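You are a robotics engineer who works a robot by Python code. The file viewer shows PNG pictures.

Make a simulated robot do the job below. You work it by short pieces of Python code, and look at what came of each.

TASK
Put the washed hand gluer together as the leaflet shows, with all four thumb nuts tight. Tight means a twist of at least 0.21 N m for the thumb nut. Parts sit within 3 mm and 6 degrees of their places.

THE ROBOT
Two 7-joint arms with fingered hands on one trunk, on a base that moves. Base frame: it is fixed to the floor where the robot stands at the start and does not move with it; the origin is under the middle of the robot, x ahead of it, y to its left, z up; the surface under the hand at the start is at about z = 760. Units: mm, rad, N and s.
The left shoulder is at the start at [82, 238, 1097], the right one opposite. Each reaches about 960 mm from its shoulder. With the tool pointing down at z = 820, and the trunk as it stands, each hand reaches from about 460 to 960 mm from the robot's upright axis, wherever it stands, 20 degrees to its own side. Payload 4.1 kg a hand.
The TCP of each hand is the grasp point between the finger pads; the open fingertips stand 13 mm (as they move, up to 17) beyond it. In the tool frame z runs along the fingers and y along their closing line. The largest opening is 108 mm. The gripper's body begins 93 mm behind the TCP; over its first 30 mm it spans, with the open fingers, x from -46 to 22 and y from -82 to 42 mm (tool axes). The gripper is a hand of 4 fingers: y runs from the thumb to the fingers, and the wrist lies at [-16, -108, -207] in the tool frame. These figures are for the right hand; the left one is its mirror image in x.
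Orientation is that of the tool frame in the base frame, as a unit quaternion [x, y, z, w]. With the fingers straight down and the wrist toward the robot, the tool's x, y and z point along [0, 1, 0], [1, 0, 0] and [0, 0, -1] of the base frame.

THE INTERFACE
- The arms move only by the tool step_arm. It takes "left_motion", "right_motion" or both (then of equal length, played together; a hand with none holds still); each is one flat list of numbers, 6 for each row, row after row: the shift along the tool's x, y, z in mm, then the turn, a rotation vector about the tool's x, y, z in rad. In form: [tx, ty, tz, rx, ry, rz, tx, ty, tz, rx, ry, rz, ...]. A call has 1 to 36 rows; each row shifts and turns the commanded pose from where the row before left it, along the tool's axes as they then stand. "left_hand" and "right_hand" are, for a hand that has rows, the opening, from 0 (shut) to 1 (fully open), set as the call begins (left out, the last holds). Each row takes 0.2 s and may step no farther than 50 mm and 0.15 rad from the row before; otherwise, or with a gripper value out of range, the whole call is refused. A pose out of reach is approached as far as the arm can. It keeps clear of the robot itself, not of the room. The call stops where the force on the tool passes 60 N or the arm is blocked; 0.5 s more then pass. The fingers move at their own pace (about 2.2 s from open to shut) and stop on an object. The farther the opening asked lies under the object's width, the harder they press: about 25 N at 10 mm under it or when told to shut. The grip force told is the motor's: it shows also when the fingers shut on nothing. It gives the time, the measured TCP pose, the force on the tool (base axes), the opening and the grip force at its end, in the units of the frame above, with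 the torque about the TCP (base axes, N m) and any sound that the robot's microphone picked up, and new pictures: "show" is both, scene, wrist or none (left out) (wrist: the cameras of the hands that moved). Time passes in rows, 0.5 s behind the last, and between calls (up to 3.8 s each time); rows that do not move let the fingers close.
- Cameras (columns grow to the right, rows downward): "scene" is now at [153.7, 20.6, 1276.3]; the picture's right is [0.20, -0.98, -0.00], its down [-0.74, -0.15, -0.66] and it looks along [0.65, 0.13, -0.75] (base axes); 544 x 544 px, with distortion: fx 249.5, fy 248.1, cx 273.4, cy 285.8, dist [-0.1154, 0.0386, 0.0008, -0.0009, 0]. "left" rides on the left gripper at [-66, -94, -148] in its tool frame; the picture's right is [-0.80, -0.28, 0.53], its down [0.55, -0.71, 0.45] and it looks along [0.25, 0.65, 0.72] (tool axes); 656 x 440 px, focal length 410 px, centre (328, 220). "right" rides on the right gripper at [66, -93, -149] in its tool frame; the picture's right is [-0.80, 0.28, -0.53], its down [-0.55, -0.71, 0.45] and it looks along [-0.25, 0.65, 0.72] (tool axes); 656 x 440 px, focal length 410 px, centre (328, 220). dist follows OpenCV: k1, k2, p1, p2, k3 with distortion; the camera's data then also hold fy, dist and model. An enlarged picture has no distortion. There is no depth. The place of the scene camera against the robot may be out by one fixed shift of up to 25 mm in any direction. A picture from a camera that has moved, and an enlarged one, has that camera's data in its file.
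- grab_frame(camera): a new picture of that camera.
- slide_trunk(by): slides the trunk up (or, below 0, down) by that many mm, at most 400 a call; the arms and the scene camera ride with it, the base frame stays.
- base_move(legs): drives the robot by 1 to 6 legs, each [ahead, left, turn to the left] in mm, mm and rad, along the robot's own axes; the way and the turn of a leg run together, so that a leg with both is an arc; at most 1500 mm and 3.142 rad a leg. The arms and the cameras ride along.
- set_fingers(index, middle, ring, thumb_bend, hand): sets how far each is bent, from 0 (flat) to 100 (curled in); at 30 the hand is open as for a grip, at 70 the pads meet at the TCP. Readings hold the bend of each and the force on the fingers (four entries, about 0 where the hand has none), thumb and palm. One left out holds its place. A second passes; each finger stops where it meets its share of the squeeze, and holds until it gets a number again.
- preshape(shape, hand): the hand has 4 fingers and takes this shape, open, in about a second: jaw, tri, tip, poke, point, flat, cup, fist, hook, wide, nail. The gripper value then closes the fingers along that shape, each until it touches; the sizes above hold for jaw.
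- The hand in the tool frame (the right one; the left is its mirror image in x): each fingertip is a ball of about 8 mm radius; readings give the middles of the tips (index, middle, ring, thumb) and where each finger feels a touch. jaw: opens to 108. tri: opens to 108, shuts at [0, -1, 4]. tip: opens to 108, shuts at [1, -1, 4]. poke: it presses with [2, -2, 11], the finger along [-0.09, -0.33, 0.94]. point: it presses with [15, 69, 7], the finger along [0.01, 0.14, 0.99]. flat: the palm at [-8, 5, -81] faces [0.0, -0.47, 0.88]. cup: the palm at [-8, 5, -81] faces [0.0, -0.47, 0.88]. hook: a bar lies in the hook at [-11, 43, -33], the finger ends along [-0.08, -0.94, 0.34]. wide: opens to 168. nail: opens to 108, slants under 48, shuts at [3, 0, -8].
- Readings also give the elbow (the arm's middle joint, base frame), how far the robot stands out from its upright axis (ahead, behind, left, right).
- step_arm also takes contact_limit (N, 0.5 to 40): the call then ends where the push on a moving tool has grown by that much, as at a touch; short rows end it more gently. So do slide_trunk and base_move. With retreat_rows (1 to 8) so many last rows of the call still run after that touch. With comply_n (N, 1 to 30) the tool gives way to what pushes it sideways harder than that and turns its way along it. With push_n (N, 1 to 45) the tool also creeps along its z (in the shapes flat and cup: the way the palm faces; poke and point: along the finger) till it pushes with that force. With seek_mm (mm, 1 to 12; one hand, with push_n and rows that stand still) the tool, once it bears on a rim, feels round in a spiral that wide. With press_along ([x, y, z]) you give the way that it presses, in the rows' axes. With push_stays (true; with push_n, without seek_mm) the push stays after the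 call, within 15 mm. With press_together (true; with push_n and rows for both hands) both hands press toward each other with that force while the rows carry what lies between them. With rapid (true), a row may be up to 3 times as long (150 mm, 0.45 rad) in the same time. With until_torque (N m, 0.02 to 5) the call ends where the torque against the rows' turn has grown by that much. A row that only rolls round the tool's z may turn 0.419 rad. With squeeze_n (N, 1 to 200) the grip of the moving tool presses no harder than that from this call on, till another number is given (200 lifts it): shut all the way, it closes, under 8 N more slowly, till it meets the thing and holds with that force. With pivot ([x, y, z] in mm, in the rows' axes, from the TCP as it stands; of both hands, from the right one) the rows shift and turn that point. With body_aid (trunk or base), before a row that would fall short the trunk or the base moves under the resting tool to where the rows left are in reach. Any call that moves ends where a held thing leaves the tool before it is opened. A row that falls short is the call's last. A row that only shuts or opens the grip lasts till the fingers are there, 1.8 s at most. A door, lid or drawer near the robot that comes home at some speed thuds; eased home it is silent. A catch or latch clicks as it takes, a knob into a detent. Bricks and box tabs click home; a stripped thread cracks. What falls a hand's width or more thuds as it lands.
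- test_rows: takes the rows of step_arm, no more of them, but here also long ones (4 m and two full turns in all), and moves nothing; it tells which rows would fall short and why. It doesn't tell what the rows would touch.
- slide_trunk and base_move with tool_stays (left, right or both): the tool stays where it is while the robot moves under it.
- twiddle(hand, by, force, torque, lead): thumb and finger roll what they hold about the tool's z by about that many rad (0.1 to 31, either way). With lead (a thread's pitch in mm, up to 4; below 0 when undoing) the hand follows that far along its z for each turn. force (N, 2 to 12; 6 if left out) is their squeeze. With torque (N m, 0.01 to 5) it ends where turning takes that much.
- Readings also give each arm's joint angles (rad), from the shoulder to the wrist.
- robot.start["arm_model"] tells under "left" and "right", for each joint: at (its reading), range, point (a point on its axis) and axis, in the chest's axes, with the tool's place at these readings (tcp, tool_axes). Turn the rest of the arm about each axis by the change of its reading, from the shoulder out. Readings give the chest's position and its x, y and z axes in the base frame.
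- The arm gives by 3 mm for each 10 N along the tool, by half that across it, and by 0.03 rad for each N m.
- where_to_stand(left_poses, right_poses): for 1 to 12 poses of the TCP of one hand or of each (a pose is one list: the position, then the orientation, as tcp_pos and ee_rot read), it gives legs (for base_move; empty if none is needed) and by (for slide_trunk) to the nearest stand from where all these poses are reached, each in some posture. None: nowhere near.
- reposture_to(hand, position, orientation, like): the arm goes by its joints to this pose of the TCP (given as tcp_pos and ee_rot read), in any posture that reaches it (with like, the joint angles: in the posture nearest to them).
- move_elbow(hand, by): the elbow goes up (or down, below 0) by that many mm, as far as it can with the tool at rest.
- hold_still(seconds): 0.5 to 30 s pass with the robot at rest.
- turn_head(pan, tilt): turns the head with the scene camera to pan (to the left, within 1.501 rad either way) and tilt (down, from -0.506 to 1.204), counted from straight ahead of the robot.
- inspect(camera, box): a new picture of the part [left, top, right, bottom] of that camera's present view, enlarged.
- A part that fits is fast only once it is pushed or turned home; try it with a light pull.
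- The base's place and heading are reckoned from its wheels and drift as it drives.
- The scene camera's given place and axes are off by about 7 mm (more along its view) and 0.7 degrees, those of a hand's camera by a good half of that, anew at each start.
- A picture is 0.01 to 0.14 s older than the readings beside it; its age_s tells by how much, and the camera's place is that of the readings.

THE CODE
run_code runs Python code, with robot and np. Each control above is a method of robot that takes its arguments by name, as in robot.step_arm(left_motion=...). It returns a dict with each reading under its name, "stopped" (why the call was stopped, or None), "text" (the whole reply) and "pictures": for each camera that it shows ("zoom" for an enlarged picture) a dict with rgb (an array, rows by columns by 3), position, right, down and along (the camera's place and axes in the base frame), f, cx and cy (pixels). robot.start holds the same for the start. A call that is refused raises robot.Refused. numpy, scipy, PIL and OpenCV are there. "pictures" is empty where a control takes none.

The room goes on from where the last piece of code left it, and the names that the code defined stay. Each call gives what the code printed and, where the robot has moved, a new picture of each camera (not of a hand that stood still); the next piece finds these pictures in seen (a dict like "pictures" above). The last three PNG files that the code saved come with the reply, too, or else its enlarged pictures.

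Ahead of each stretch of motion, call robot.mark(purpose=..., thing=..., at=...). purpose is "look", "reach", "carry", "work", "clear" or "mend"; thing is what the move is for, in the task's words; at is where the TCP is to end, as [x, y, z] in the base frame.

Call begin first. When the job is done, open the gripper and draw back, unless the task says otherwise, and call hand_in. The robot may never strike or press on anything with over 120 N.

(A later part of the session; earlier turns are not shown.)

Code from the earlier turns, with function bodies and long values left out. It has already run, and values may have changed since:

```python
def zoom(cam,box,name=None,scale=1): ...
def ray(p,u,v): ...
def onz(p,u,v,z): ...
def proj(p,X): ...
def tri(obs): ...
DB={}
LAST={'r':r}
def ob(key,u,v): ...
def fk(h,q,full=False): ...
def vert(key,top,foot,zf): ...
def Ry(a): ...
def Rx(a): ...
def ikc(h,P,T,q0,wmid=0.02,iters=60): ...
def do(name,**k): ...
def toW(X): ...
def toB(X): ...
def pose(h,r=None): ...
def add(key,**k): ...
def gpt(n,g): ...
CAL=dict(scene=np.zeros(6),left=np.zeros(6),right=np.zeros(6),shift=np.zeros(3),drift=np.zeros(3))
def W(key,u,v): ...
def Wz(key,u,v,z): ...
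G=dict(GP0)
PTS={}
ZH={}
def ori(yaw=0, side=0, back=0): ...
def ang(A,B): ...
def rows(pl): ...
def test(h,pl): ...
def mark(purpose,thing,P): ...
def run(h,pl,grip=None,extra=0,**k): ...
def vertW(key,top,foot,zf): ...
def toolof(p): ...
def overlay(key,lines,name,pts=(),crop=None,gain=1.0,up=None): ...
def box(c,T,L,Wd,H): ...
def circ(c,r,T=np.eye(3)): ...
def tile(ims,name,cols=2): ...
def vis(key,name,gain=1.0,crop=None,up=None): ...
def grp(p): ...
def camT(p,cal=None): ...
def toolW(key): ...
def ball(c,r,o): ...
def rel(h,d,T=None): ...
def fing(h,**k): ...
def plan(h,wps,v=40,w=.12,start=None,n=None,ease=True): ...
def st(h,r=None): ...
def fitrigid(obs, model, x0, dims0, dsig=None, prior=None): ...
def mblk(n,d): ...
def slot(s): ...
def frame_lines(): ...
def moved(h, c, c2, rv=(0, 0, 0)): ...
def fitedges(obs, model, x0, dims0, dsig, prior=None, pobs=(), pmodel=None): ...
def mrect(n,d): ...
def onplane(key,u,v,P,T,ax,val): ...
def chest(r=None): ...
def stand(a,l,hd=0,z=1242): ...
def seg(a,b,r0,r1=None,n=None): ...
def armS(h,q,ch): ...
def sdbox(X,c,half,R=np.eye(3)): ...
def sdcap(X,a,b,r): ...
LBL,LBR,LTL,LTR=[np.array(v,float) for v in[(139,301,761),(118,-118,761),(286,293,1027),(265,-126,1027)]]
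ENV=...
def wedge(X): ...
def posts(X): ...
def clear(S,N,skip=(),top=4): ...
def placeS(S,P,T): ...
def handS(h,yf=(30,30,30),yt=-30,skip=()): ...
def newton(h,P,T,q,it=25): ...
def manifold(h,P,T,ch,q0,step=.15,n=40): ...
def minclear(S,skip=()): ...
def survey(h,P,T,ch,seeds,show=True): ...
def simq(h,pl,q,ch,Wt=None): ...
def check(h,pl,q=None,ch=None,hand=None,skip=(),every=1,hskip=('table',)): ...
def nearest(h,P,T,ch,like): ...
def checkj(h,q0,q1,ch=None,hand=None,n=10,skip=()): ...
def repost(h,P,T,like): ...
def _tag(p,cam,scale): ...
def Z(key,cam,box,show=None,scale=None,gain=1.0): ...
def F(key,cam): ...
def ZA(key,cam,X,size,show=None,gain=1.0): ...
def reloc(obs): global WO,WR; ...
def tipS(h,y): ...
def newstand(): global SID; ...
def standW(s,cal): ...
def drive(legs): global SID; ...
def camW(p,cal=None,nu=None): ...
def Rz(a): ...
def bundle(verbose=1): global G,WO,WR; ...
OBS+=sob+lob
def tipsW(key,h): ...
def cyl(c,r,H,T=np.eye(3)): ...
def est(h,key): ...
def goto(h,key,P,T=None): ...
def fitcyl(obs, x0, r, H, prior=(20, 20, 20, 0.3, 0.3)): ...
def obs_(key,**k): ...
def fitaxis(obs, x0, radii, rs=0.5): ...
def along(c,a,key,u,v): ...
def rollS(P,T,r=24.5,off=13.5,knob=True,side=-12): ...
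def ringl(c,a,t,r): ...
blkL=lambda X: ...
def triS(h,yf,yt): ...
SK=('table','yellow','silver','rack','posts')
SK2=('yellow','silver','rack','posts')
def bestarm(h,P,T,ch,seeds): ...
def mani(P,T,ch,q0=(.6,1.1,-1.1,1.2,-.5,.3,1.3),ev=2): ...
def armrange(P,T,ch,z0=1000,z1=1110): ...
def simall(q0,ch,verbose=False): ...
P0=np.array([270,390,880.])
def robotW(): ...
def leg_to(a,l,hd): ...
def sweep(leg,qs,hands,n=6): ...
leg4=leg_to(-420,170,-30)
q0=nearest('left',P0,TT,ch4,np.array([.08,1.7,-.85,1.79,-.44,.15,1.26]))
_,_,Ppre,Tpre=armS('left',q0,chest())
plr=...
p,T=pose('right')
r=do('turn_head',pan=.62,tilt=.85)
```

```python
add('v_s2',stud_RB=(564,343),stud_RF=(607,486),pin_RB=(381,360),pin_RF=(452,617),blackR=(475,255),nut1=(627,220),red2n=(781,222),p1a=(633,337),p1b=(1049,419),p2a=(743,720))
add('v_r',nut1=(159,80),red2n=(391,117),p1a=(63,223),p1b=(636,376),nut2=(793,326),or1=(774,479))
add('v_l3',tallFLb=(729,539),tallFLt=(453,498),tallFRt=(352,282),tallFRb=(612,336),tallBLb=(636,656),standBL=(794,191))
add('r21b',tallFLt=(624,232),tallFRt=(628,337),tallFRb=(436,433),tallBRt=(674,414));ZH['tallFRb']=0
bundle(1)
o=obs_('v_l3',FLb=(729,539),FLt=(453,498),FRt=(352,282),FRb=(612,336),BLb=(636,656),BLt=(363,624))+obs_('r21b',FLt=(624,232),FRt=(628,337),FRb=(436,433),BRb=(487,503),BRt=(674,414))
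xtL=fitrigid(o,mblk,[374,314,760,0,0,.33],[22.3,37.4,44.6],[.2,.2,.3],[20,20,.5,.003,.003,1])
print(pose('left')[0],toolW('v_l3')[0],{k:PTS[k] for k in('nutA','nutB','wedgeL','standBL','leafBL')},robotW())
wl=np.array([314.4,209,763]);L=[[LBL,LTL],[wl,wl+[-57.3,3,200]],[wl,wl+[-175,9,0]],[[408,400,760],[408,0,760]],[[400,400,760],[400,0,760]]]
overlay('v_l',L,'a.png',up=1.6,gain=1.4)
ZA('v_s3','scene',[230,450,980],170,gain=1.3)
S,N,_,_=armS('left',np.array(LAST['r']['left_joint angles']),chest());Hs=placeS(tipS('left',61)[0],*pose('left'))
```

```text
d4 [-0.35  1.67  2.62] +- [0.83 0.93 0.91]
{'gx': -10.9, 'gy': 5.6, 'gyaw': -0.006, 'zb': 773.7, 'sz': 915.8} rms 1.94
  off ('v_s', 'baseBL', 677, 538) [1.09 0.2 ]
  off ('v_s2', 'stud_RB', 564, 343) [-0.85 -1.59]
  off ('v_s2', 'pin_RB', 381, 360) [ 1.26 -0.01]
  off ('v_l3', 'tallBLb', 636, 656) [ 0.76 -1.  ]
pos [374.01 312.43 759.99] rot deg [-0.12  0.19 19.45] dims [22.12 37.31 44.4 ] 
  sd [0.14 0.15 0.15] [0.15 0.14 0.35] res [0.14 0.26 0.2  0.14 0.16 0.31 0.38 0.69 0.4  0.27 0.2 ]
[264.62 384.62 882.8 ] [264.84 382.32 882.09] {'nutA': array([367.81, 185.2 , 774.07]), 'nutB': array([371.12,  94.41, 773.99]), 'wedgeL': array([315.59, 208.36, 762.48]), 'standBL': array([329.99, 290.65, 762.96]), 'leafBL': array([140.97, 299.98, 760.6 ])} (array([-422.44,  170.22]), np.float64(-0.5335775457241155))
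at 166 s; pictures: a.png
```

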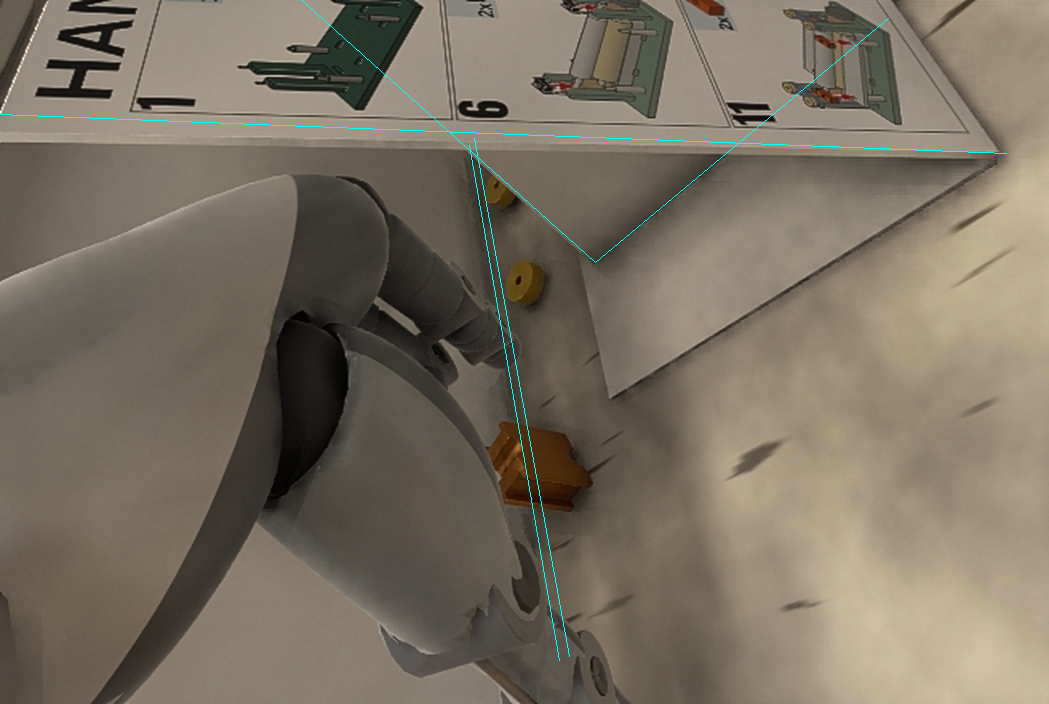

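```python
def resid(th=1.2):
    for k,n,u,v in OBS:
        X=gpt(n,G);X=PTS[n] if X is None else X;p,d=ray(*W(k,u,v));e=X-p;e=e-d*(e@d)
        if np.linalg.norm(e)>th:print(k,n,u,v,e)
resid(); print({k:np.round(v,4) for k,v in CAL.items()})
```

```text
l0_a picham_LBi 1018 253 [ 0.6  -1.15  0.51]
l3_blk tallBLb 516 227 [0.82 0.98 0.69]
s17g pin_RB 858 524 [-0.16 -1.49  0.32]
i_r stud_RF 301 236 [ 1.   10.79  6.61]
i_r pin_RF 131 127 [-6.74  7.65  5.33]
i_r pcham_RFo 141 316 [-3.52  5.97  3.07]
i_r pcham_RFi 190 222 [-3.31  8.49  4.98]
i_r picham_RFo 346 405 [5.26 4.9  3.16]
i_r pcham_RBo 757 595 [20.03  0.75  8.96]
i_r pfoot_RFo 34 570 [-5.16 -9.41 -3.15]
i_s stud_RF 577 745 [11.82 -0.73  6.7 ]
i_s pin_RB 127 489 [15.25 -2.19  9.78]
i_s pcham_RFo 610 926 [11.66 -0.94  6.11]
i_s pcham_RFi 498 927 [11.97 -0.9   6.23]
i_s p1a 1024 417 [18.5  -2.52 12.84]
i_s blackR 540 199 [18.05 -3.09 13.57]
v_s2 stud_RB 564 343 [1.44 0.64 0.5 ]
v_l3 tallBLb 636 656 [-0.85 -0.76 -0.48]
{'scene': array([0.  , 0.  , 0.  , 5.03, 0.77, 1.34]), 'left': array([ 0.01,  0.  , -0.  , -5.06,  1.02,  0.27]), 'right': array([ 0.01, -0.  ,  0.  , -0.17, -3.79,  2.79]), 'shift': array([ 2.33, -1.48, -1.72]), 'drift': array([-0.12, -0.3 , -0.  ]), 'shiftW': array([-14.77,   6.7 ,  -0.  ]), 'd2': array([-0.11, -1.72,  0.  ]), 'd3': array([ 1.02, -0.3 , -0.  ]), 'd4': array([-0.35,  1.67,  0.  ])}
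at 166 s; pictures: none, as the robot has not moved
```

```python
OBS[:]=[o for o in OBS if o[0] not in('i_r','i_s')]
def arch(key):
    if any(o[0]==key for o in OBS):
        nk=key+'#%d'%len(DB);DB[nk]=DB[key];OBS[:]=[(nk,)+o[1:] if o[0]==key else o for o in OBS]
_Z0,_F0=Z,F
def Z(key,*a,**k):arch(key);return _Z0(key,*a,**k)
def F(key,cam):arch(key);return _F0(key,cam)
bundle(1);resid()
xtL=fitrigid(o,mblk,[374,314,760,0,0,.33],[22.3,37.4,44.6],[.2,.2,.3],[20,20,.5,.003,.003,1])
print(pose('left')[0],toolW('v_l3')[0],{k:PTS[k] for k in('nutA','nutB','wedgeL','standBL','leafBL')},robotW())
S,N,_,_=armS('left',np.array(LAST['r']['left_joint angles']),chest());Hs=placeS(tipS('left',61)[0],*pose('left'));oc=camW(DB['v_s3'])['position']
L=[l for s in np.r_[S[8:],Hs[np.array([n in('cam','palm') for n in tipS('left',61)[1]])]] for l in ball(s[:3],s[3],oc)]+[[LBL,LTL,LTR],[[365,700,1047],[365,30,1047]],[[365,700,1082],[365,30,1082]]]
overlay('v_s3',L,'a.png',gain=1.3)
```

```text
d4 [-0.66  0.3   3.35] +- [0.83 0.93 0.91]
{'gx': -12.8, 'gy': 7.7, 'gyaw': -0.0093, 'zb': 775.8, 'sz': 918.5} rms 0.28
  off ('v_s', 'baseBL', 677, 538) [1.08 0.2 ]
  off ('v_s2', 'stud_RB', 564, 343) [-0.72 -1.56]
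  off ('v_s2', 'pin_RB', 381, 360) [ 1.14 -0.07]
l0_a picham_LBi 1018 253 [ 0.52 -1.12  0.48]
l3_blk tallBLb 516 227 [0.81 0.83 0.67]
s17g pin_RB 858 524 [-0.17 -1.38  0.29]
v_s2 stud_RB 564 343 [1.4  0.53 0.53]
v_l3 tallBLb 636 656 [-0.87 -0.7  -0.53]
pos [374.74 312.96 760.07] rot deg [-0.05  0.19 19.31] dims [22.19 37.39 44.56] 
  sd [0.14 0.15 0.15] [0.15 0.14 0.35] res [0.04 0.25 0.06 0.14 0.07 0.19 0.36 0.63 0.38 0.28 0.23]
[264.15 383.75 882.8 ] [264.82 382.63 881.93] {'nutA': array([368.25, 185.03, 774.03]), 'nutB': array([371.34,  93.97, 773.95]), 'wedgeL': array([315.87, 208.29, 762.3 ]), 'standBL': array([330.42, 291.07, 762.99]), 'leafBL': array([140.07, 301.56, 762.48])} (array([-422.75,  168.85]), np.float64(-0.5328451562452963))
at 166 s; pictures: a.png
```

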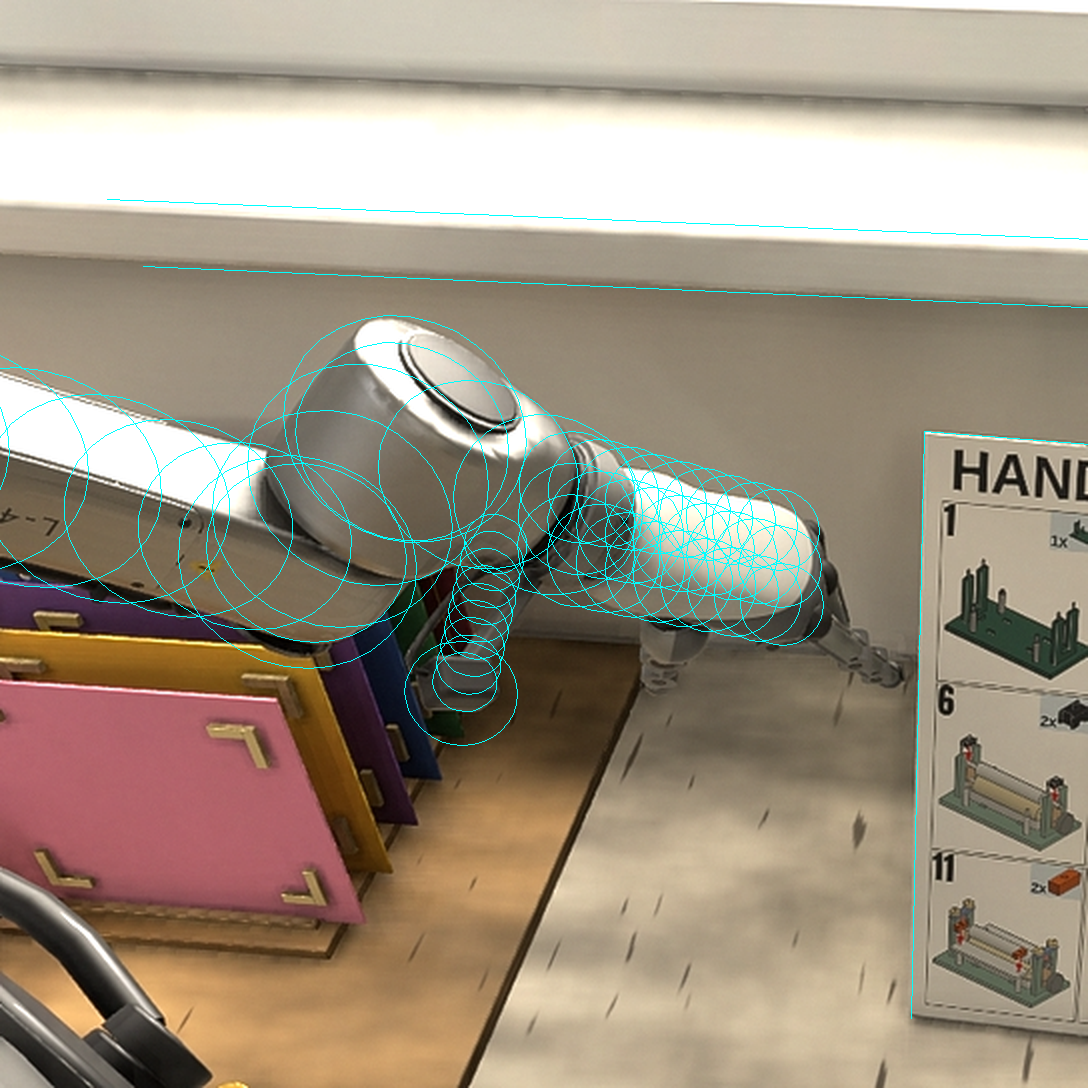

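```python
h='left';Rb=Rz(xtL[5]);cL=np.r_[xtL[:2],782.3]
TT=ori(-76,-21,0);PT=np.r_[xtL[:2]+[-.5,0],795]-TT@[0,0,4]
PTg=goto(h,'v_l3',PT)[0]
pl=plan(h,[(PTg+[-30,22,52],TT),(PTg+[-6,0,32],TT,20),(PTg+[-1,0,10],TT,10),(PTg,TT,8)],v=30)
ENV['blkL']=blkL;Q=check(h,pl,hand=tipS(h,34));del ENV['blkL'];test(h,pl)
```

```text
0 [264. 384. 883.] [ 0.05  1.71 -0.84  1.81 -0.38  0.13  1.21] lim4 0.70 el [ -29.  656. 1277.] (69, 'wrist', 'pages') (34, 'index', 'leaflet') 
1 [276. 378. 880.] [ 0.18  1.7  -0.96  1.77 -0.42  0.14  1.26] lim4 0.74 el [ -19.  649. 1272.] (70, 'wrist', 'pages') (31, 'index', 'leaflet') 
2 [296. 367. 874.] [ 0.36  1.66 -1.11  1.7  -0.49  0.16  1.35] lim4 0.81 el [  -2.  638. 1262.] (72, 'wrist', 'pages') (24, 'index', 'leaflet') 
3 [319. 352. 864.] [ 0.51  1.6  -1.24  1.62 -0.55  0.18  1.43] lim4 0.90 el [  18.  622. 1249.] (75, 'wrist', 'pages') (23, 'palm', 'leaflet') 
4 [339. 338. 853.] [ 0.61  1.54 -1.32  1.54 -0.58  0.19  1.48] lim4 0.97 el [  35.  606. 1235.] (67, 'wrist', 'sill') (33, 'palm', 'leaflet') 
5 [353. 326. 845.] [ 0.66  1.49 -1.36  1.48 -0.59  0.2   1.5 ] lim4 1.03 el [  46.  594. 1225.] (54, 'wrist', 'sill') (29, 'curled', 'wall') 
6 [364. 314. 836.] [ 0.69  1.44 -1.38  1.43 -0.6   0.21  1.51] lim4 1.09 el [  56.  582. 1214.] (43, 'wrist', 'sill') (17, 'curled', 'wall') 
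7 [368. 313. 826.] [ 0.67  1.42 -1.36  1.39 -0.59  0.22  1.48] lim4 1.12 el [  58.  578. 1204.] (40, 'wrist', 'sill') (13, 'curled', 'wall') 
8 [370. 313. 817.] [ 0.65  1.39 -1.35  1.37 -0.58  0.22  1.46] lim4 1.14 el [  58.  576. 1195.] (40, 'wrist', 'sill') (8, 'index', 'blkL') 
9 [372. 313. 808.] [ 0.63  1.37 -1.33  1.35 -0.57  0.22  1.44] lim4 1.17 el [  58.  574. 1187.] (42, 'wrist', 'sill') (6, 'index', 'blkL') 
10 [372. 313. 802.] [ 0.62  1.36 -1.32  1.33 -0.57  0.22  1.43] lim4 1.18 el [  58.  572. 1181.] (43, 'wrist', 'sill') (6, 'index', 'blkL') 
11 [373. 313. 799.] [ 0.62  1.35 -1.32  1.33 -0.57  0.22  1.42] lim4 1.19 el [  58.  572. 1179.] (44, 'wrist', 'sill') (6, 'index', 'blkL') 
11 rows: every row is in reach
left fingertips at the last pose, as now bent (base frame): [[820.0, 496.0, 794.0], [773.0, 539.0, 849.0], [781.0, 550.0, 863.0], [751.0, 594.0, 799.0]]
at 166 s; pictures: scene
```

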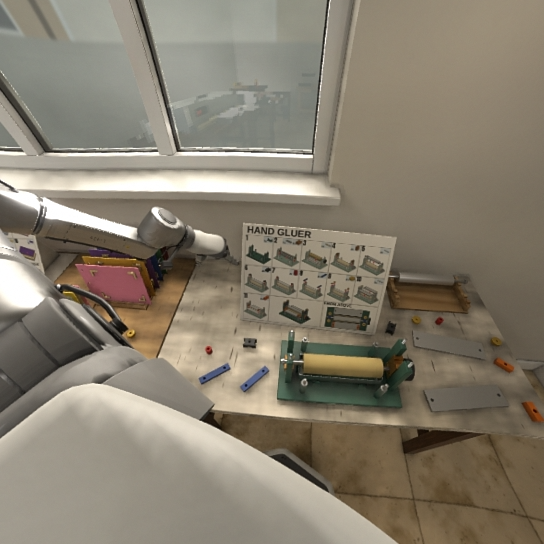

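```python
mark('reach','tall bearing block',PT)
r=run(h,pl[:8],grip=.55)
r=run(h,plan(h,[(PTg+[-1,0,10],TT),(PTg,TT)],v=6,ease=False),contact_limit=3)
print(r['left_fingertips'])
Z('T_l','left',[220,140,520,341],'a.png',gain=1.6);print(tipsW('T_l',h))
```

```text
left t 168.8 P [369.74 313.98 825.8 ] F [ 0.28  0.86 -0.1 ] M [-0.   -0.01  0.  ] w 60.2 grip 0.0 ff [0.0, 0.0, 0.0, 0.0, 0.0, 0.0]
   q [0.661, 1.419, -1.349, 1.396, -0.571, 0.222, 1.457] elbow [  56.42  579.41 1204.9 ] chest z 1243.3
   err [ 1.43  0.81 -0.23] rot deg [-0.18 -0.08 -0.37]
    ["left joints allow a turn about the tool's z of: [4.887, -3.142]"]
left t 170.4 P [372.2  311.43 798.1 ] F [-0.37 -0.82  1.1 ] M [ 0.01 -0.    0.02] w 60.2 grip 0.1 ff [0.0, 0.1, 0.1, 0.0, 0.1, 0.0]
   q [0.632, 1.361, -1.339, 1.339, -0.562, 0.209, 1.426] elbow [  60.49  571.95 1180.9 ] chest z 1243.3
   err [-0.32 -1.74 -1.07] rot deg [0.44 0.19 0.23]
    ["left joints allow a turn about the tool's z of: [4.887, -3.316]"]
[[0.2, 37.3, 3.5], [10.0, -4.3, -50.7], [26.7, -8.5, -59.6], [3.1, -37.8, 3.5]]
[array([382.16, 277.31, 793.54]), array([362.18, 314.77, 847.96]), array([373.22, 321.8 , 862.26]), array([366.33, 350.76, 795.1 ])]
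at 170 s; pictures: scene, left, a.png
```

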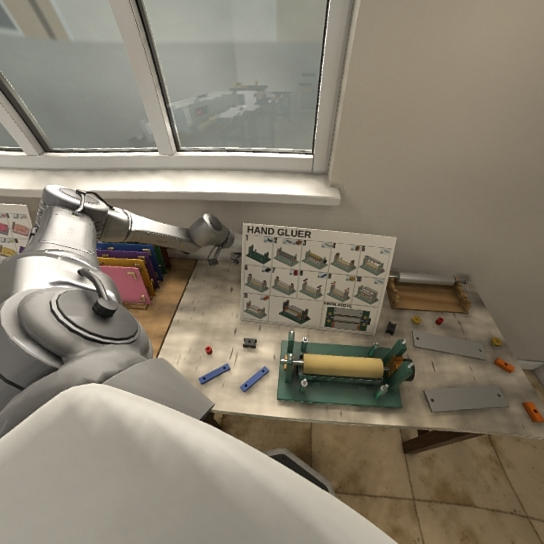

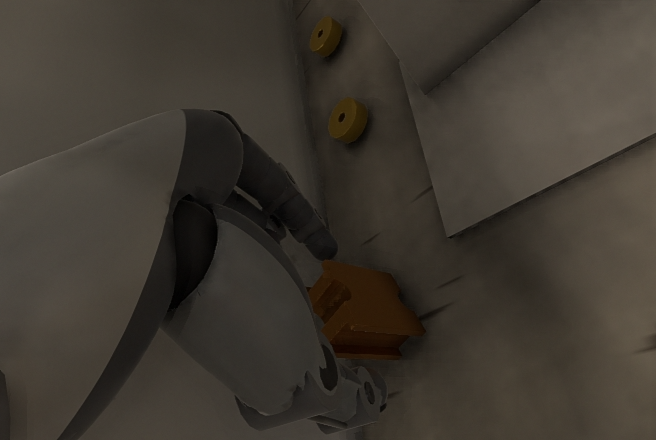

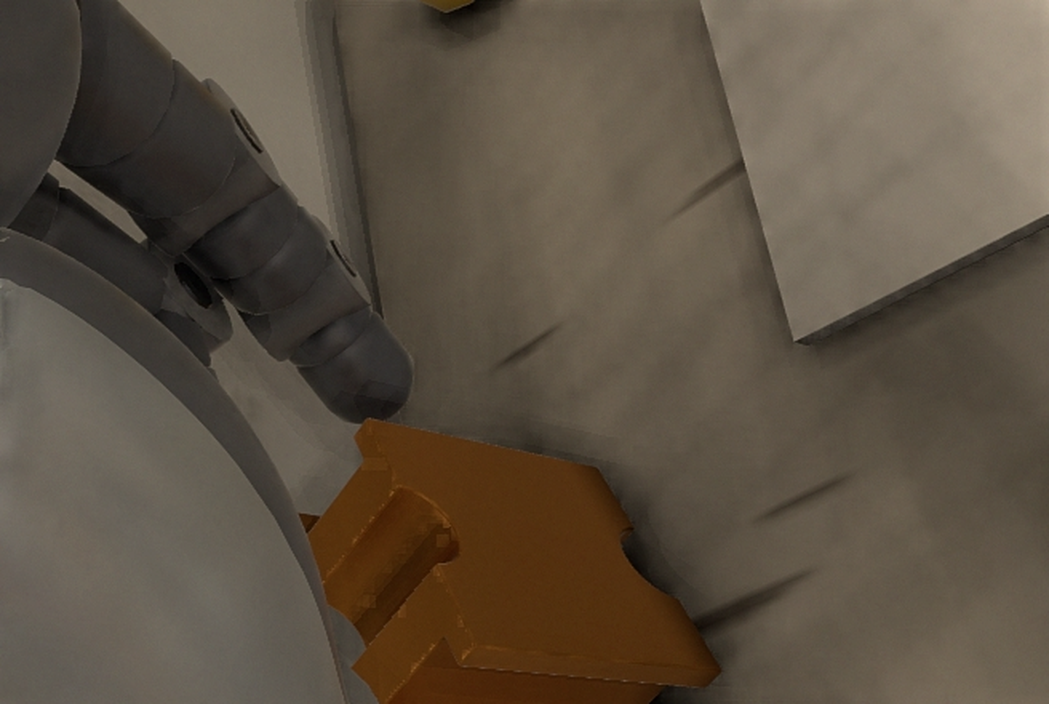

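```python
Z('T_n','left',[280,0,460,150],'b.png',gain=1.8)
r=run(h,[pose(h)],grip=0,extra=1,squeeze_n=9)
print(r['left_fingertips'])
Z('T_l2','left',[240,220,480,381],'a.png',gain=1.6)
```

```text
left t 172.7 P [372.68 311.76 798.5 ] F [ 1.83  0.16 -0.1 ] M [ 0.01  0.02 -0.01] w 28.5 grip 4.3 ff [2.8, 0.0, 0.1, 0.0, 3.1, 0.0]
   q [0.632, 1.361, -1.339, 1.339, -0.562, 0.209, 1.426] elbow [  60.49  571.95 1180.9 ] chest z 1243.3
   left_touch [[-1.6, 15.6, 3.3], None, None, [0.2, -15.9, 0.9]]
   err [0.48 0.33 0.4 ] rot deg [ 0.01 -0.11 -0.11]
    ["left joints allow a turn about the tool's z of: [4.887, -3.316]"]
[[-0.3, 20.7, 4.1], [9.6, -4.3, -55.6], [27.5, -8.2, -63.4], [0.5, -22.2, 2.6]]
at 173 s; pictures: scene, left, b.png, a.png
```

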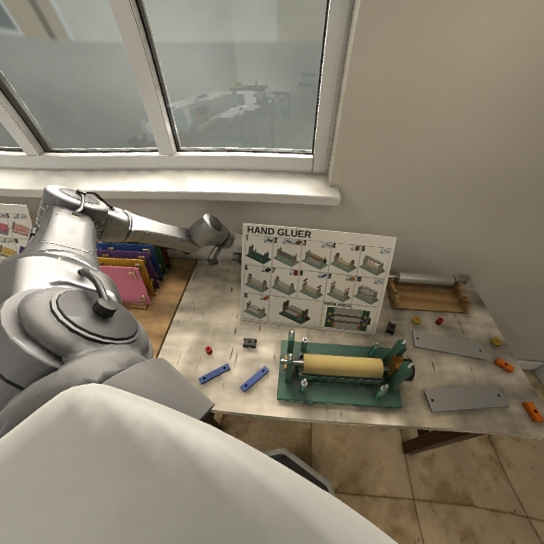

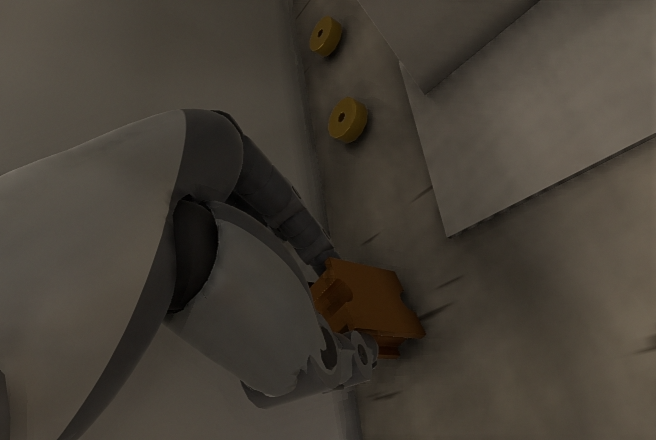

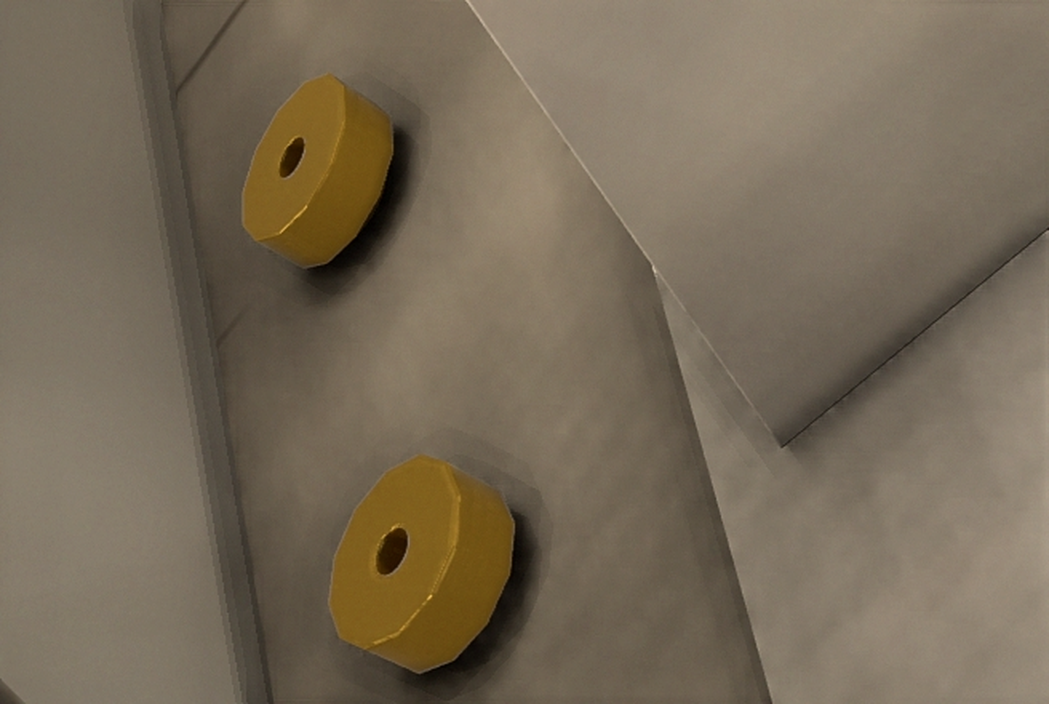

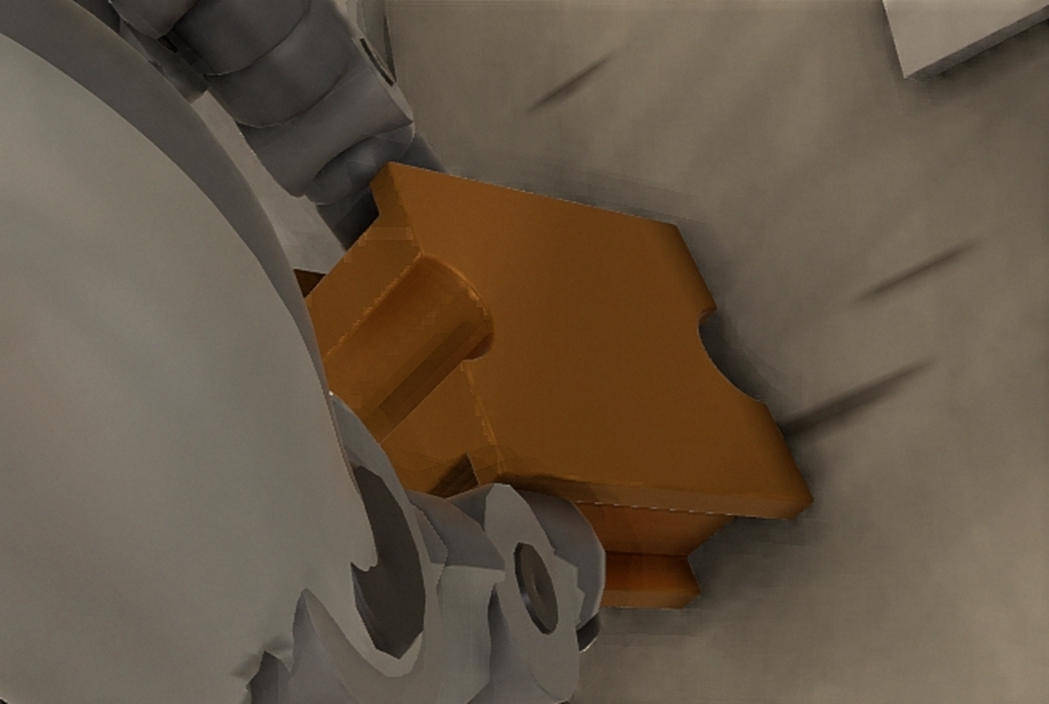

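```python
p,T=pose(h);X1=np.array([95,400,p[2]])
pl=plan(h,[(p+[-3,1,12],T,12),(p+[-45,48,33],T),((200,385,832),T),(X1+[12,0,16],T,20),(X1+[0,0,4],T,8)],v=35)
Q=check(h,pl,hand=tipS(h,22),every=3)
mark('carry','tall bearing block',X1)
r=run(h,[(p,T)]*3+pl,grip=0,squeeze_n=14)
Z('T_l3','left',[240,220,480,381],'a.png',gain=1.3)
```

```text
0 [373. 312. 798.] [ 0.63  1.36 -1.34  1.34 -0.56  0.21  1.43] lim4 1.17 el [  62.  570. 1182.] (44, 'wrist', 'sill') (8, 'curled', 'wall') 
3 [357. 328. 823.] [ 0.62  1.45 -1.34  1.44 -0.57  0.2   1.45] lim4 1.08 el [  50.  589. 1208.] (50, 'wrist', 'sill') (24, 'curled', 'wall') 
6 [276. 373. 832.] [ 0.22  1.6  -1.04  1.72 -0.49  0.08  1.3 ] lim4 0.80 el [  -7.  643. 1236.] (43, 'wrist', 'pages') (28, 'palm', 'leaflet') 
9 [191. 387. 832.] [-0.28  1.64 -0.64  1.94 -0.53 -0.05  1.25] lim4 0.58 el [ -57.  675. 1248.] (50, 'wrist', 'pages') (40, 'index', 'leaflet') 
12 [136. 397. 824.] [-0.58  1.59 -0.41  2.03 -0.62 -0.11  1.24] lim4 0.49 el [ -95.  694. 1245.] (83, 'wrist', 'pages') (68, 'index', 'leaflet') 
15 [100. 400. 809.] [-0.66  1.53 -0.39  2.07 -0.68 -0.15  1.22] lim4 0.45 el [-117.  703. 1232.] (113, 'wrist', 'pages') (82, 'index', 'leaflet') 
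17 [ 95. 400. 802.] [-0.66  1.51 -0.41  2.06 -0.69 -0.16  1.21] lim4 0.45 el [-120.  703. 1226.] (117, 'wrist', 'pages') (83, 'index', 'leaflet') 
left t 177.2 P [ 94.71 399.84 802.  ] F [-0.34 -0.5  -2.4 ] M [ 0.    0.   -0.04] w 26.0 grip 14.1 ff [12.7, 0.0, 0.1, 0.1, 13.1, 0.0]
   q [-0.654, 1.506, -0.41, 2.066, -0.656, -0.159, 1.171] elbow [-122.28  703.42 1221.6 ] chest z 1243.2
   left_touch [[-0.1, 15.0, 4.4], None, None, [1.6, -15.2, 2.5]]
   err [-0.29 -0.16 -0.5 ] rot deg [-0.  0. -0.]
    ["left joints allow a turn about the tool's z of: [4.189, -3.491]"]
at 177 s; pictures: scene, left, a.png
```

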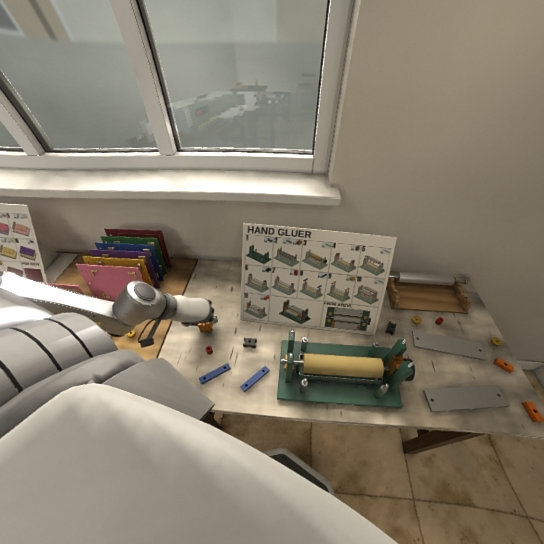

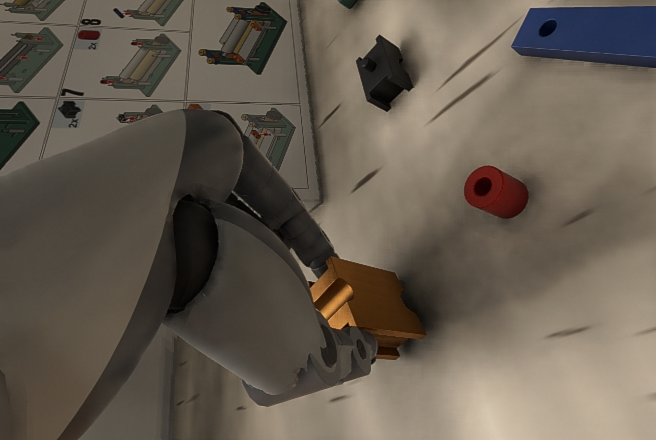

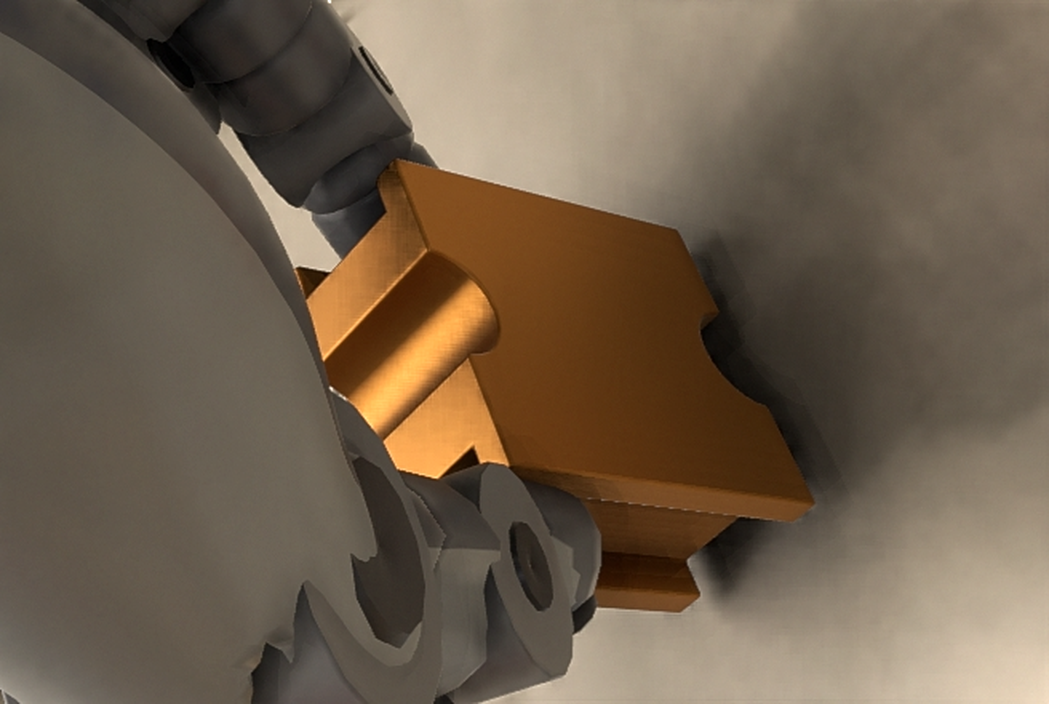

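```python
p,T=pose(h)
r=run(h,plan(h,[(p+[0,0,-7],T)],v=2,ease=False),contact_limit=2.5)
add('T_n',nutB=(292,157),nutA=(392,551),wedgeL=(781,447));add('T_l',standBL=(795,341),tallFLb=(721,670),tallFRt=(369,418),tallFRb=(596,467));bundle(1)
nA=PTS['nutA'].copy();nB=PTS['nutB'].copy();print(nA,nB,toolW('T_n')[0])
p,T=pose(h);TA=ori(-89,-15.5,4);PA=np.r_[nA[:2],770]-TA@[0,0,4]
plA=plan(h,[(p+[0,0,30],T,15),((150,392,842),ori(-72,-19,0)),((240,378,845),ori(-72,-18,0)),((325,352,820),ori(-80,-16,0)),((360,290,798),ori(-88,-15.5,2),22),(PA+[-1,30,20],TA,20),(PA+[0,6,17],TA,12)],v=35)
Q=check(h,plA,hand=tipS(h,34),every=1);test(h,plA)
```

```text
STOPPED: stopped in row 4 (left hand): the force on the tool changed by as much as was asked; the commanded pose now lies on the row's line, as far along as the tool got
left t 178.6 P [ 93.59 399.8  799.4 ] F [ 0.22  0.23 -1.2 ] M [-0.04  0.01 -0.02] w 25.8 grip 13.8 ff [13.0, 0.1, 0.1, 0.1, 13.1, 0.0]
   q [-0.642, 1.497, -0.424, 2.061, -0.656, -0.159, 1.166] elbow [-124.94  706.5  1217.8 ] chest z 1243.2
   left_touch [[-2.8, 14.4, 3.9], None, None, [0.7, -15.1, 1.4]]
   err [-1.12 -0.04  4.4 ] rot deg [-0.12  0.12  0.09]
    ["left joints allow a turn about the tool's z of: [4.538, -3.491]", "stopped in row 4 (left hand): the force on the tool changed by as much as was asked; the commanded pose now lies on the row's line, as far along as the tool got"]
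d4 [-0.58  0.03  3.39] +- [0.76 0.88 0.89]
{'gx': -12.8, 'gy': 7.7, 'gyaw': -0.0093, 'zb': 775.8, 'sz': 918.5} rms 0.28
  off ('v_s', 'baseBL', 677, 538) [1.08 0.2 ]
  off ('v_s2', 'stud_RB', 564, 343) [-0.72 -1.56]
  off ('v_s2', 'pin_RB', 381, 360) [ 1.15 -0.07]
[368.41 185.15 773.85] [371.34  93.99 773.79] [371.9  312.25 798.33]
0 [ 94. 400. 799.] [-0.64  1.5  -0.42  2.06 -0.66 -0.16  1.17] lim4 0.45 el [-126.  703. 1219.] (123, 'wrist', 'pages') (73, 'index', 'leaflet') 
1 [ 94. 400. 806.] [-0.66  1.52 -0.41  2.08 -0.65 -0.16  1.18] lim4 0.44 el [-123.  702. 1228.] (123, 'wrist', 'pages') (75, 'index', 'leaflet') 
2 [ 94. 400. 818.] [-0.71  1.55 -0.35  2.1  -0.64 -0.16  1.19] lim4 0.41 el [-123.  703. 1240.] (124, 'wrist', 'pages') (79, 'index', 'leaflet') 
3 [ 96. 399. 833.] [-0.76  1.58 -0.29  2.12 -0.63 -0.16  1.22] lim1 0.39 el [-120.  702. 1255.] (125, 'wrist', 'pages') (82, 'index', 'leaflet') 
4 [120. 396. 839.] [-0.68  1.62 -0.33  2.1  -0.57 -0.15  1.24] lim4 0.42 el [-103.  694. 1262.] (108, 'wrist', 'pages') (69, 'index', 'leaflet') 
5 [153. 392. 842.] [-0.5   1.66 -0.46  2.05 -0.49 -0.13  1.26] lim4 0.47 el [ -80.  684. 1264.] (85, 'wrist', 'pages') (49, 'index', 'leaflet') 
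6 [187. 387. 844.] [-0.28  1.68 -0.64  1.98 -0.41 -0.09  1.24] lim4 0.53 el [ -59.  672. 1263.] (67, 'wrist', 'pages') (35, 'index', 'leaflet') 
7 [220. 382. 845.] [-0.02  1.68 -0.86  1.91 -0.34 -0.04  1.21] lim4 0.60 el [ -37.  660. 1262.] (57, 'wrist', 'pages') (28, 'index', 'leaflet') 
8 [254. 375. 844.] [ 0.24  1.66 -1.1   1.82 -0.29  0.03  1.2 ] lim4 0.69 el [ -15.  645. 1258.] (55, 'wrist', 'pages') (27, 'index', 'leaflet') 
9 [286. 368. 836.] [ 0.43  1.61 -1.25  1.68 -0.29  0.15  1.2 ] lim4 0.83 el [   6.  628. 1245.] (53, 'wrist', 'pages') (29, 'palm', 'leaflet') 
10 [315. 358. 825.] [ 0.54  1.53 -1.33  1.53 -0.31  0.26  1.2 ] lim4 0.98 el [  26.  610. 1227.] (52, 'wrist', 'pages') (43, 'palm', 'leaflet') 
11 [333. 345. 816.] [ 0.59  1.47 -1.36  1.43 -0.32  0.34  1.18] lim4 1.08 el [  40.  596. 1211.] (48, 'wrist', 'sill') (46, 'curled', 'wall') 
12 [345. 329. 809.] [ 0.63  1.42 -1.37  1.36 -0.33  0.39  1.17] lim2 1.15 el [  50.  581. 1197.] (35, 'wrist', 'sill') (34, 'curled', 'wall') 
13 [354. 311. 802.] [ 0.66  1.36 -1.39  1.29 -0.34  0.43  1.15] lim3 1.18 el [  60.  567. 1185.] (26, 'wrist', 'sill') (25, 'curled', 'wall') 
14 [360. 291. 798.] [ 0.69  1.31 -1.4   1.24 -0.35  0.47  1.14] lim3 1.17 el [  69.  552. 1175.] (20, 'wrist', 'sill') (20, 'curled', 'wall') 
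15 [362. 272. 797.] [ 0.72  1.29 -1.41  1.23 -0.36  0.47  1.15] lim3 1.15 el [  75.  542. 1170.] (19, 'wrist', 'sill') (18, 'curled', 'wall') 
16 [364. 253. 796.] [ 0.74  1.26 -1.42  1.22 -0.36  0.46  1.17] lim3 1.14 el [  81.  532. 1166.] (19, 'wrist', 'sill') (16, 'curled', 'wall') 
17 [365. 233. 795.] [ 0.77  1.23 -1.44  1.21 -0.37  0.45  1.19] lim3 1.13 el [  86.  521. 1162.] (19, 'wrist', 'sill') (15, 'curled', 'wall') 
18 [366. 216. 794.] [ 0.78  1.2  -1.45  1.19 -0.38  0.44  1.2 ] lim3 1.12 el [  91.  512. 1159.] (16, 'wrist', 'leaflet') (14, 'curled', 'wall') 
19 [367. 204. 793.] [ 0.8   1.18 -1.46  1.19 -0.38  0.43  1.22] lim3 1.10 el [  95.  504. 1157.] (10, 'wrist', 'leaflet') (8, 'cam', 'leaflet') 
20 [367. 195. 791.] [ 0.81  1.17 -1.47  1.18 -0.39  0.42  1.23] lim3 1.09 el [  97.  499. 1156.] (7, 'wrist', 'leaflet') (4, 'cam', 'leaflet') 
21 [367. 191. 791.] [ 0.82  1.16 -1.48  1.18 -0.39  0.42  1.23] lim3 1.09 el [  99.  496. 1155.] (6, 'wrist', 'leaflet') (4, 'cam', 'leaflet') 
21 rows: every row is in reach
left fingertips at the last pose, as now bent (base frame): [[836.0, 410.0, 787.0], [818.0, 431.0, 853.0], [831.0, 441.0, 865.0], [822.0, 447.0, 786.0]]
at 179 s; pictures: scene, left
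```

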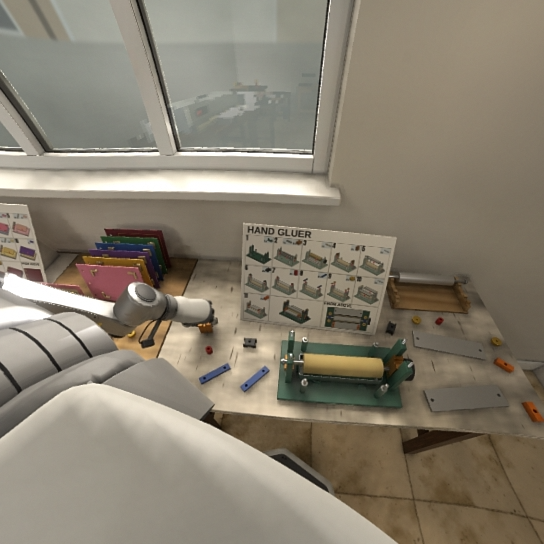

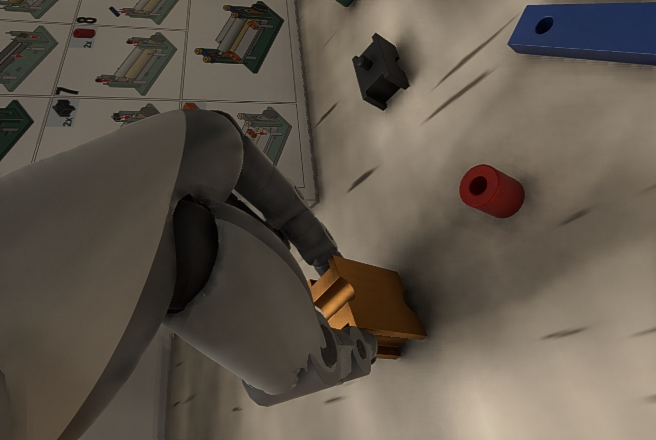

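```python
def plane(key,a,b):
    p,d=ray(*W(key,*a));_,e=ray(*W(key,*b));n=np.cross(d,e);n/=np.linalg.norm(n);return n,n@p
n1,c1=plane('v_l2',(0,220),(1049,239));n3,c3=plane('v_l2',(0,233),(1049,251));n2,c2=plane('v_s3',(924,432),(912,1017))
for z in(762,900,1027):print(np.linalg.solve([n1,n2,[0,0,1]],[c1,c2,z]),np.linalg.solve([n3,n2,[0,0,1]],[c3,c2,z]))
p_,d_=ray(*W('v_s3',924,432));print('top corner',p_+d_*(c1-n1@p_)/(n1@d_))
```

```text
[138.68 300.42 762.  ] [141.75 300.89 762.  ]
[217.48 297.05 900.  ] [220.3  297.48 900.  ]
[ 290.    293.95 1027.  ] [ 292.58  294.35 1027.  ]
top corner [ 288.79  294.   1024.89]
at 179 s; pictures: none, as the robot has not moved
```

```python
LBL=np.array([138.5,300.7,761]);LTL=np.array([289.5,294.2,1026]);dR=np.array([-21.,-419,0]);LBR=LBL+dR;LTR=LTL+dR
ez=(LTL-LBL)/np.linalg.norm(LTL-LBL);ey=-dR/np.linalg.norm(dR);ex=np.cross(ey,ez);ex/=np.linalg.norm(ex);RLf=np.array([ex,np.cross(ez,ex),ez]).T;print(RLf,np.linalg.norm(LTL-LBL))
ch=chest();Ht,HtN=tipS(h,44);qr=np.array([.82,1.16,-1.48,1.18,-.39,.42,1.23])
out=[]
for off in(0,12):
 for bk in(2,4,6):
  for yw in(-87,-90,-93):
   for sd in(-13,-14.5,-16):
    T_=ori(yw,sd,bk);P=np.r_[nA[:2]+[0,off],770]-T_@[0,0,4];s=[]
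    pl_=[(plA[17][0],plA[17][1]),(P+[0,10,14],T_),(P+[0,0,10],T_),(P,T_)];Q_=simq(h,pl_,Q[17],ch)
    for qq,(Pp,Tp) in zip(Q_[1:],pl_[1:]):s+=clear(*armS(h,qq,ch)[:2],SK2,2)+clear(placeS(Ht,Pp,Tp),HtN,SK,2)
    s=sorted(s);out.append((s[0][0],off,bk,yw,sd,s[:3]))
for o_ in sorted(out,reverse=True)[:8]:print(o_)
print([o_ for o_ in sorted(out,reverse=True) if o_[1]==0][:2])
```

```text
[[ 0.87  0.05  0.49]
 [-0.04  1.   -0.02]
 [-0.5  -0.    0.87]] 305.0708934002062
(15, 12, 6, -93, -16, [(15, 'curled', 'wall'), (15, 'curled', 'wall'), (15, 'curled', 'wall')])
(15, 12, 4, -93, -16, [(15, 'cam', 'leaflet'), (15, 'curled', 'wall'), (15, 'curled', 'wall')])
(15, 0, 6, -93, -16, [(15, 'curled', 'wall'), (15, 'curled', 'wall'), (15, 'curled', 'wall')])
(13, 12, 6, -90, -16, [(13, 'cam', 'leaflet'), (14, 'curled', 'wall'), (14, 'curled', 'wall')])
(13, 12, 6, -93, -14.5, [(13, 'curled', 'wall'), (13, 'curled', 'wall'), (13, 'curled', 'wall')])
(13, 12, 4, -93, -14.5, [(13, 'curled', 'wall'), (13, 'curled', 'wall'), (13, 'curled', 'wall')])
(13, 0, 6, -93, -14.5, [(13, 'curled', 'wall'), (13, 'curled', 'wall'), (13, 'curled', 'wall')])
(13, 0, 4, -93, -14.5, [(13, 'cam', 'leaflet'), (13, 'curled', 'wall'), (13, 'curled', 'wall')])
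[(15, 0, 6, -93, -16, [(15, 'curled', 'wall'), (15, 'curled', 'wall'), (15, 'curled', 'wall')]), (13, 0, 6, -93, -14.5, [(13, 'curled', 'wall'), (13, 'curled', 'wall'), (13, 'curled', 'wall')])]
at 179 s; pictures: none, as the robot has not moved
```

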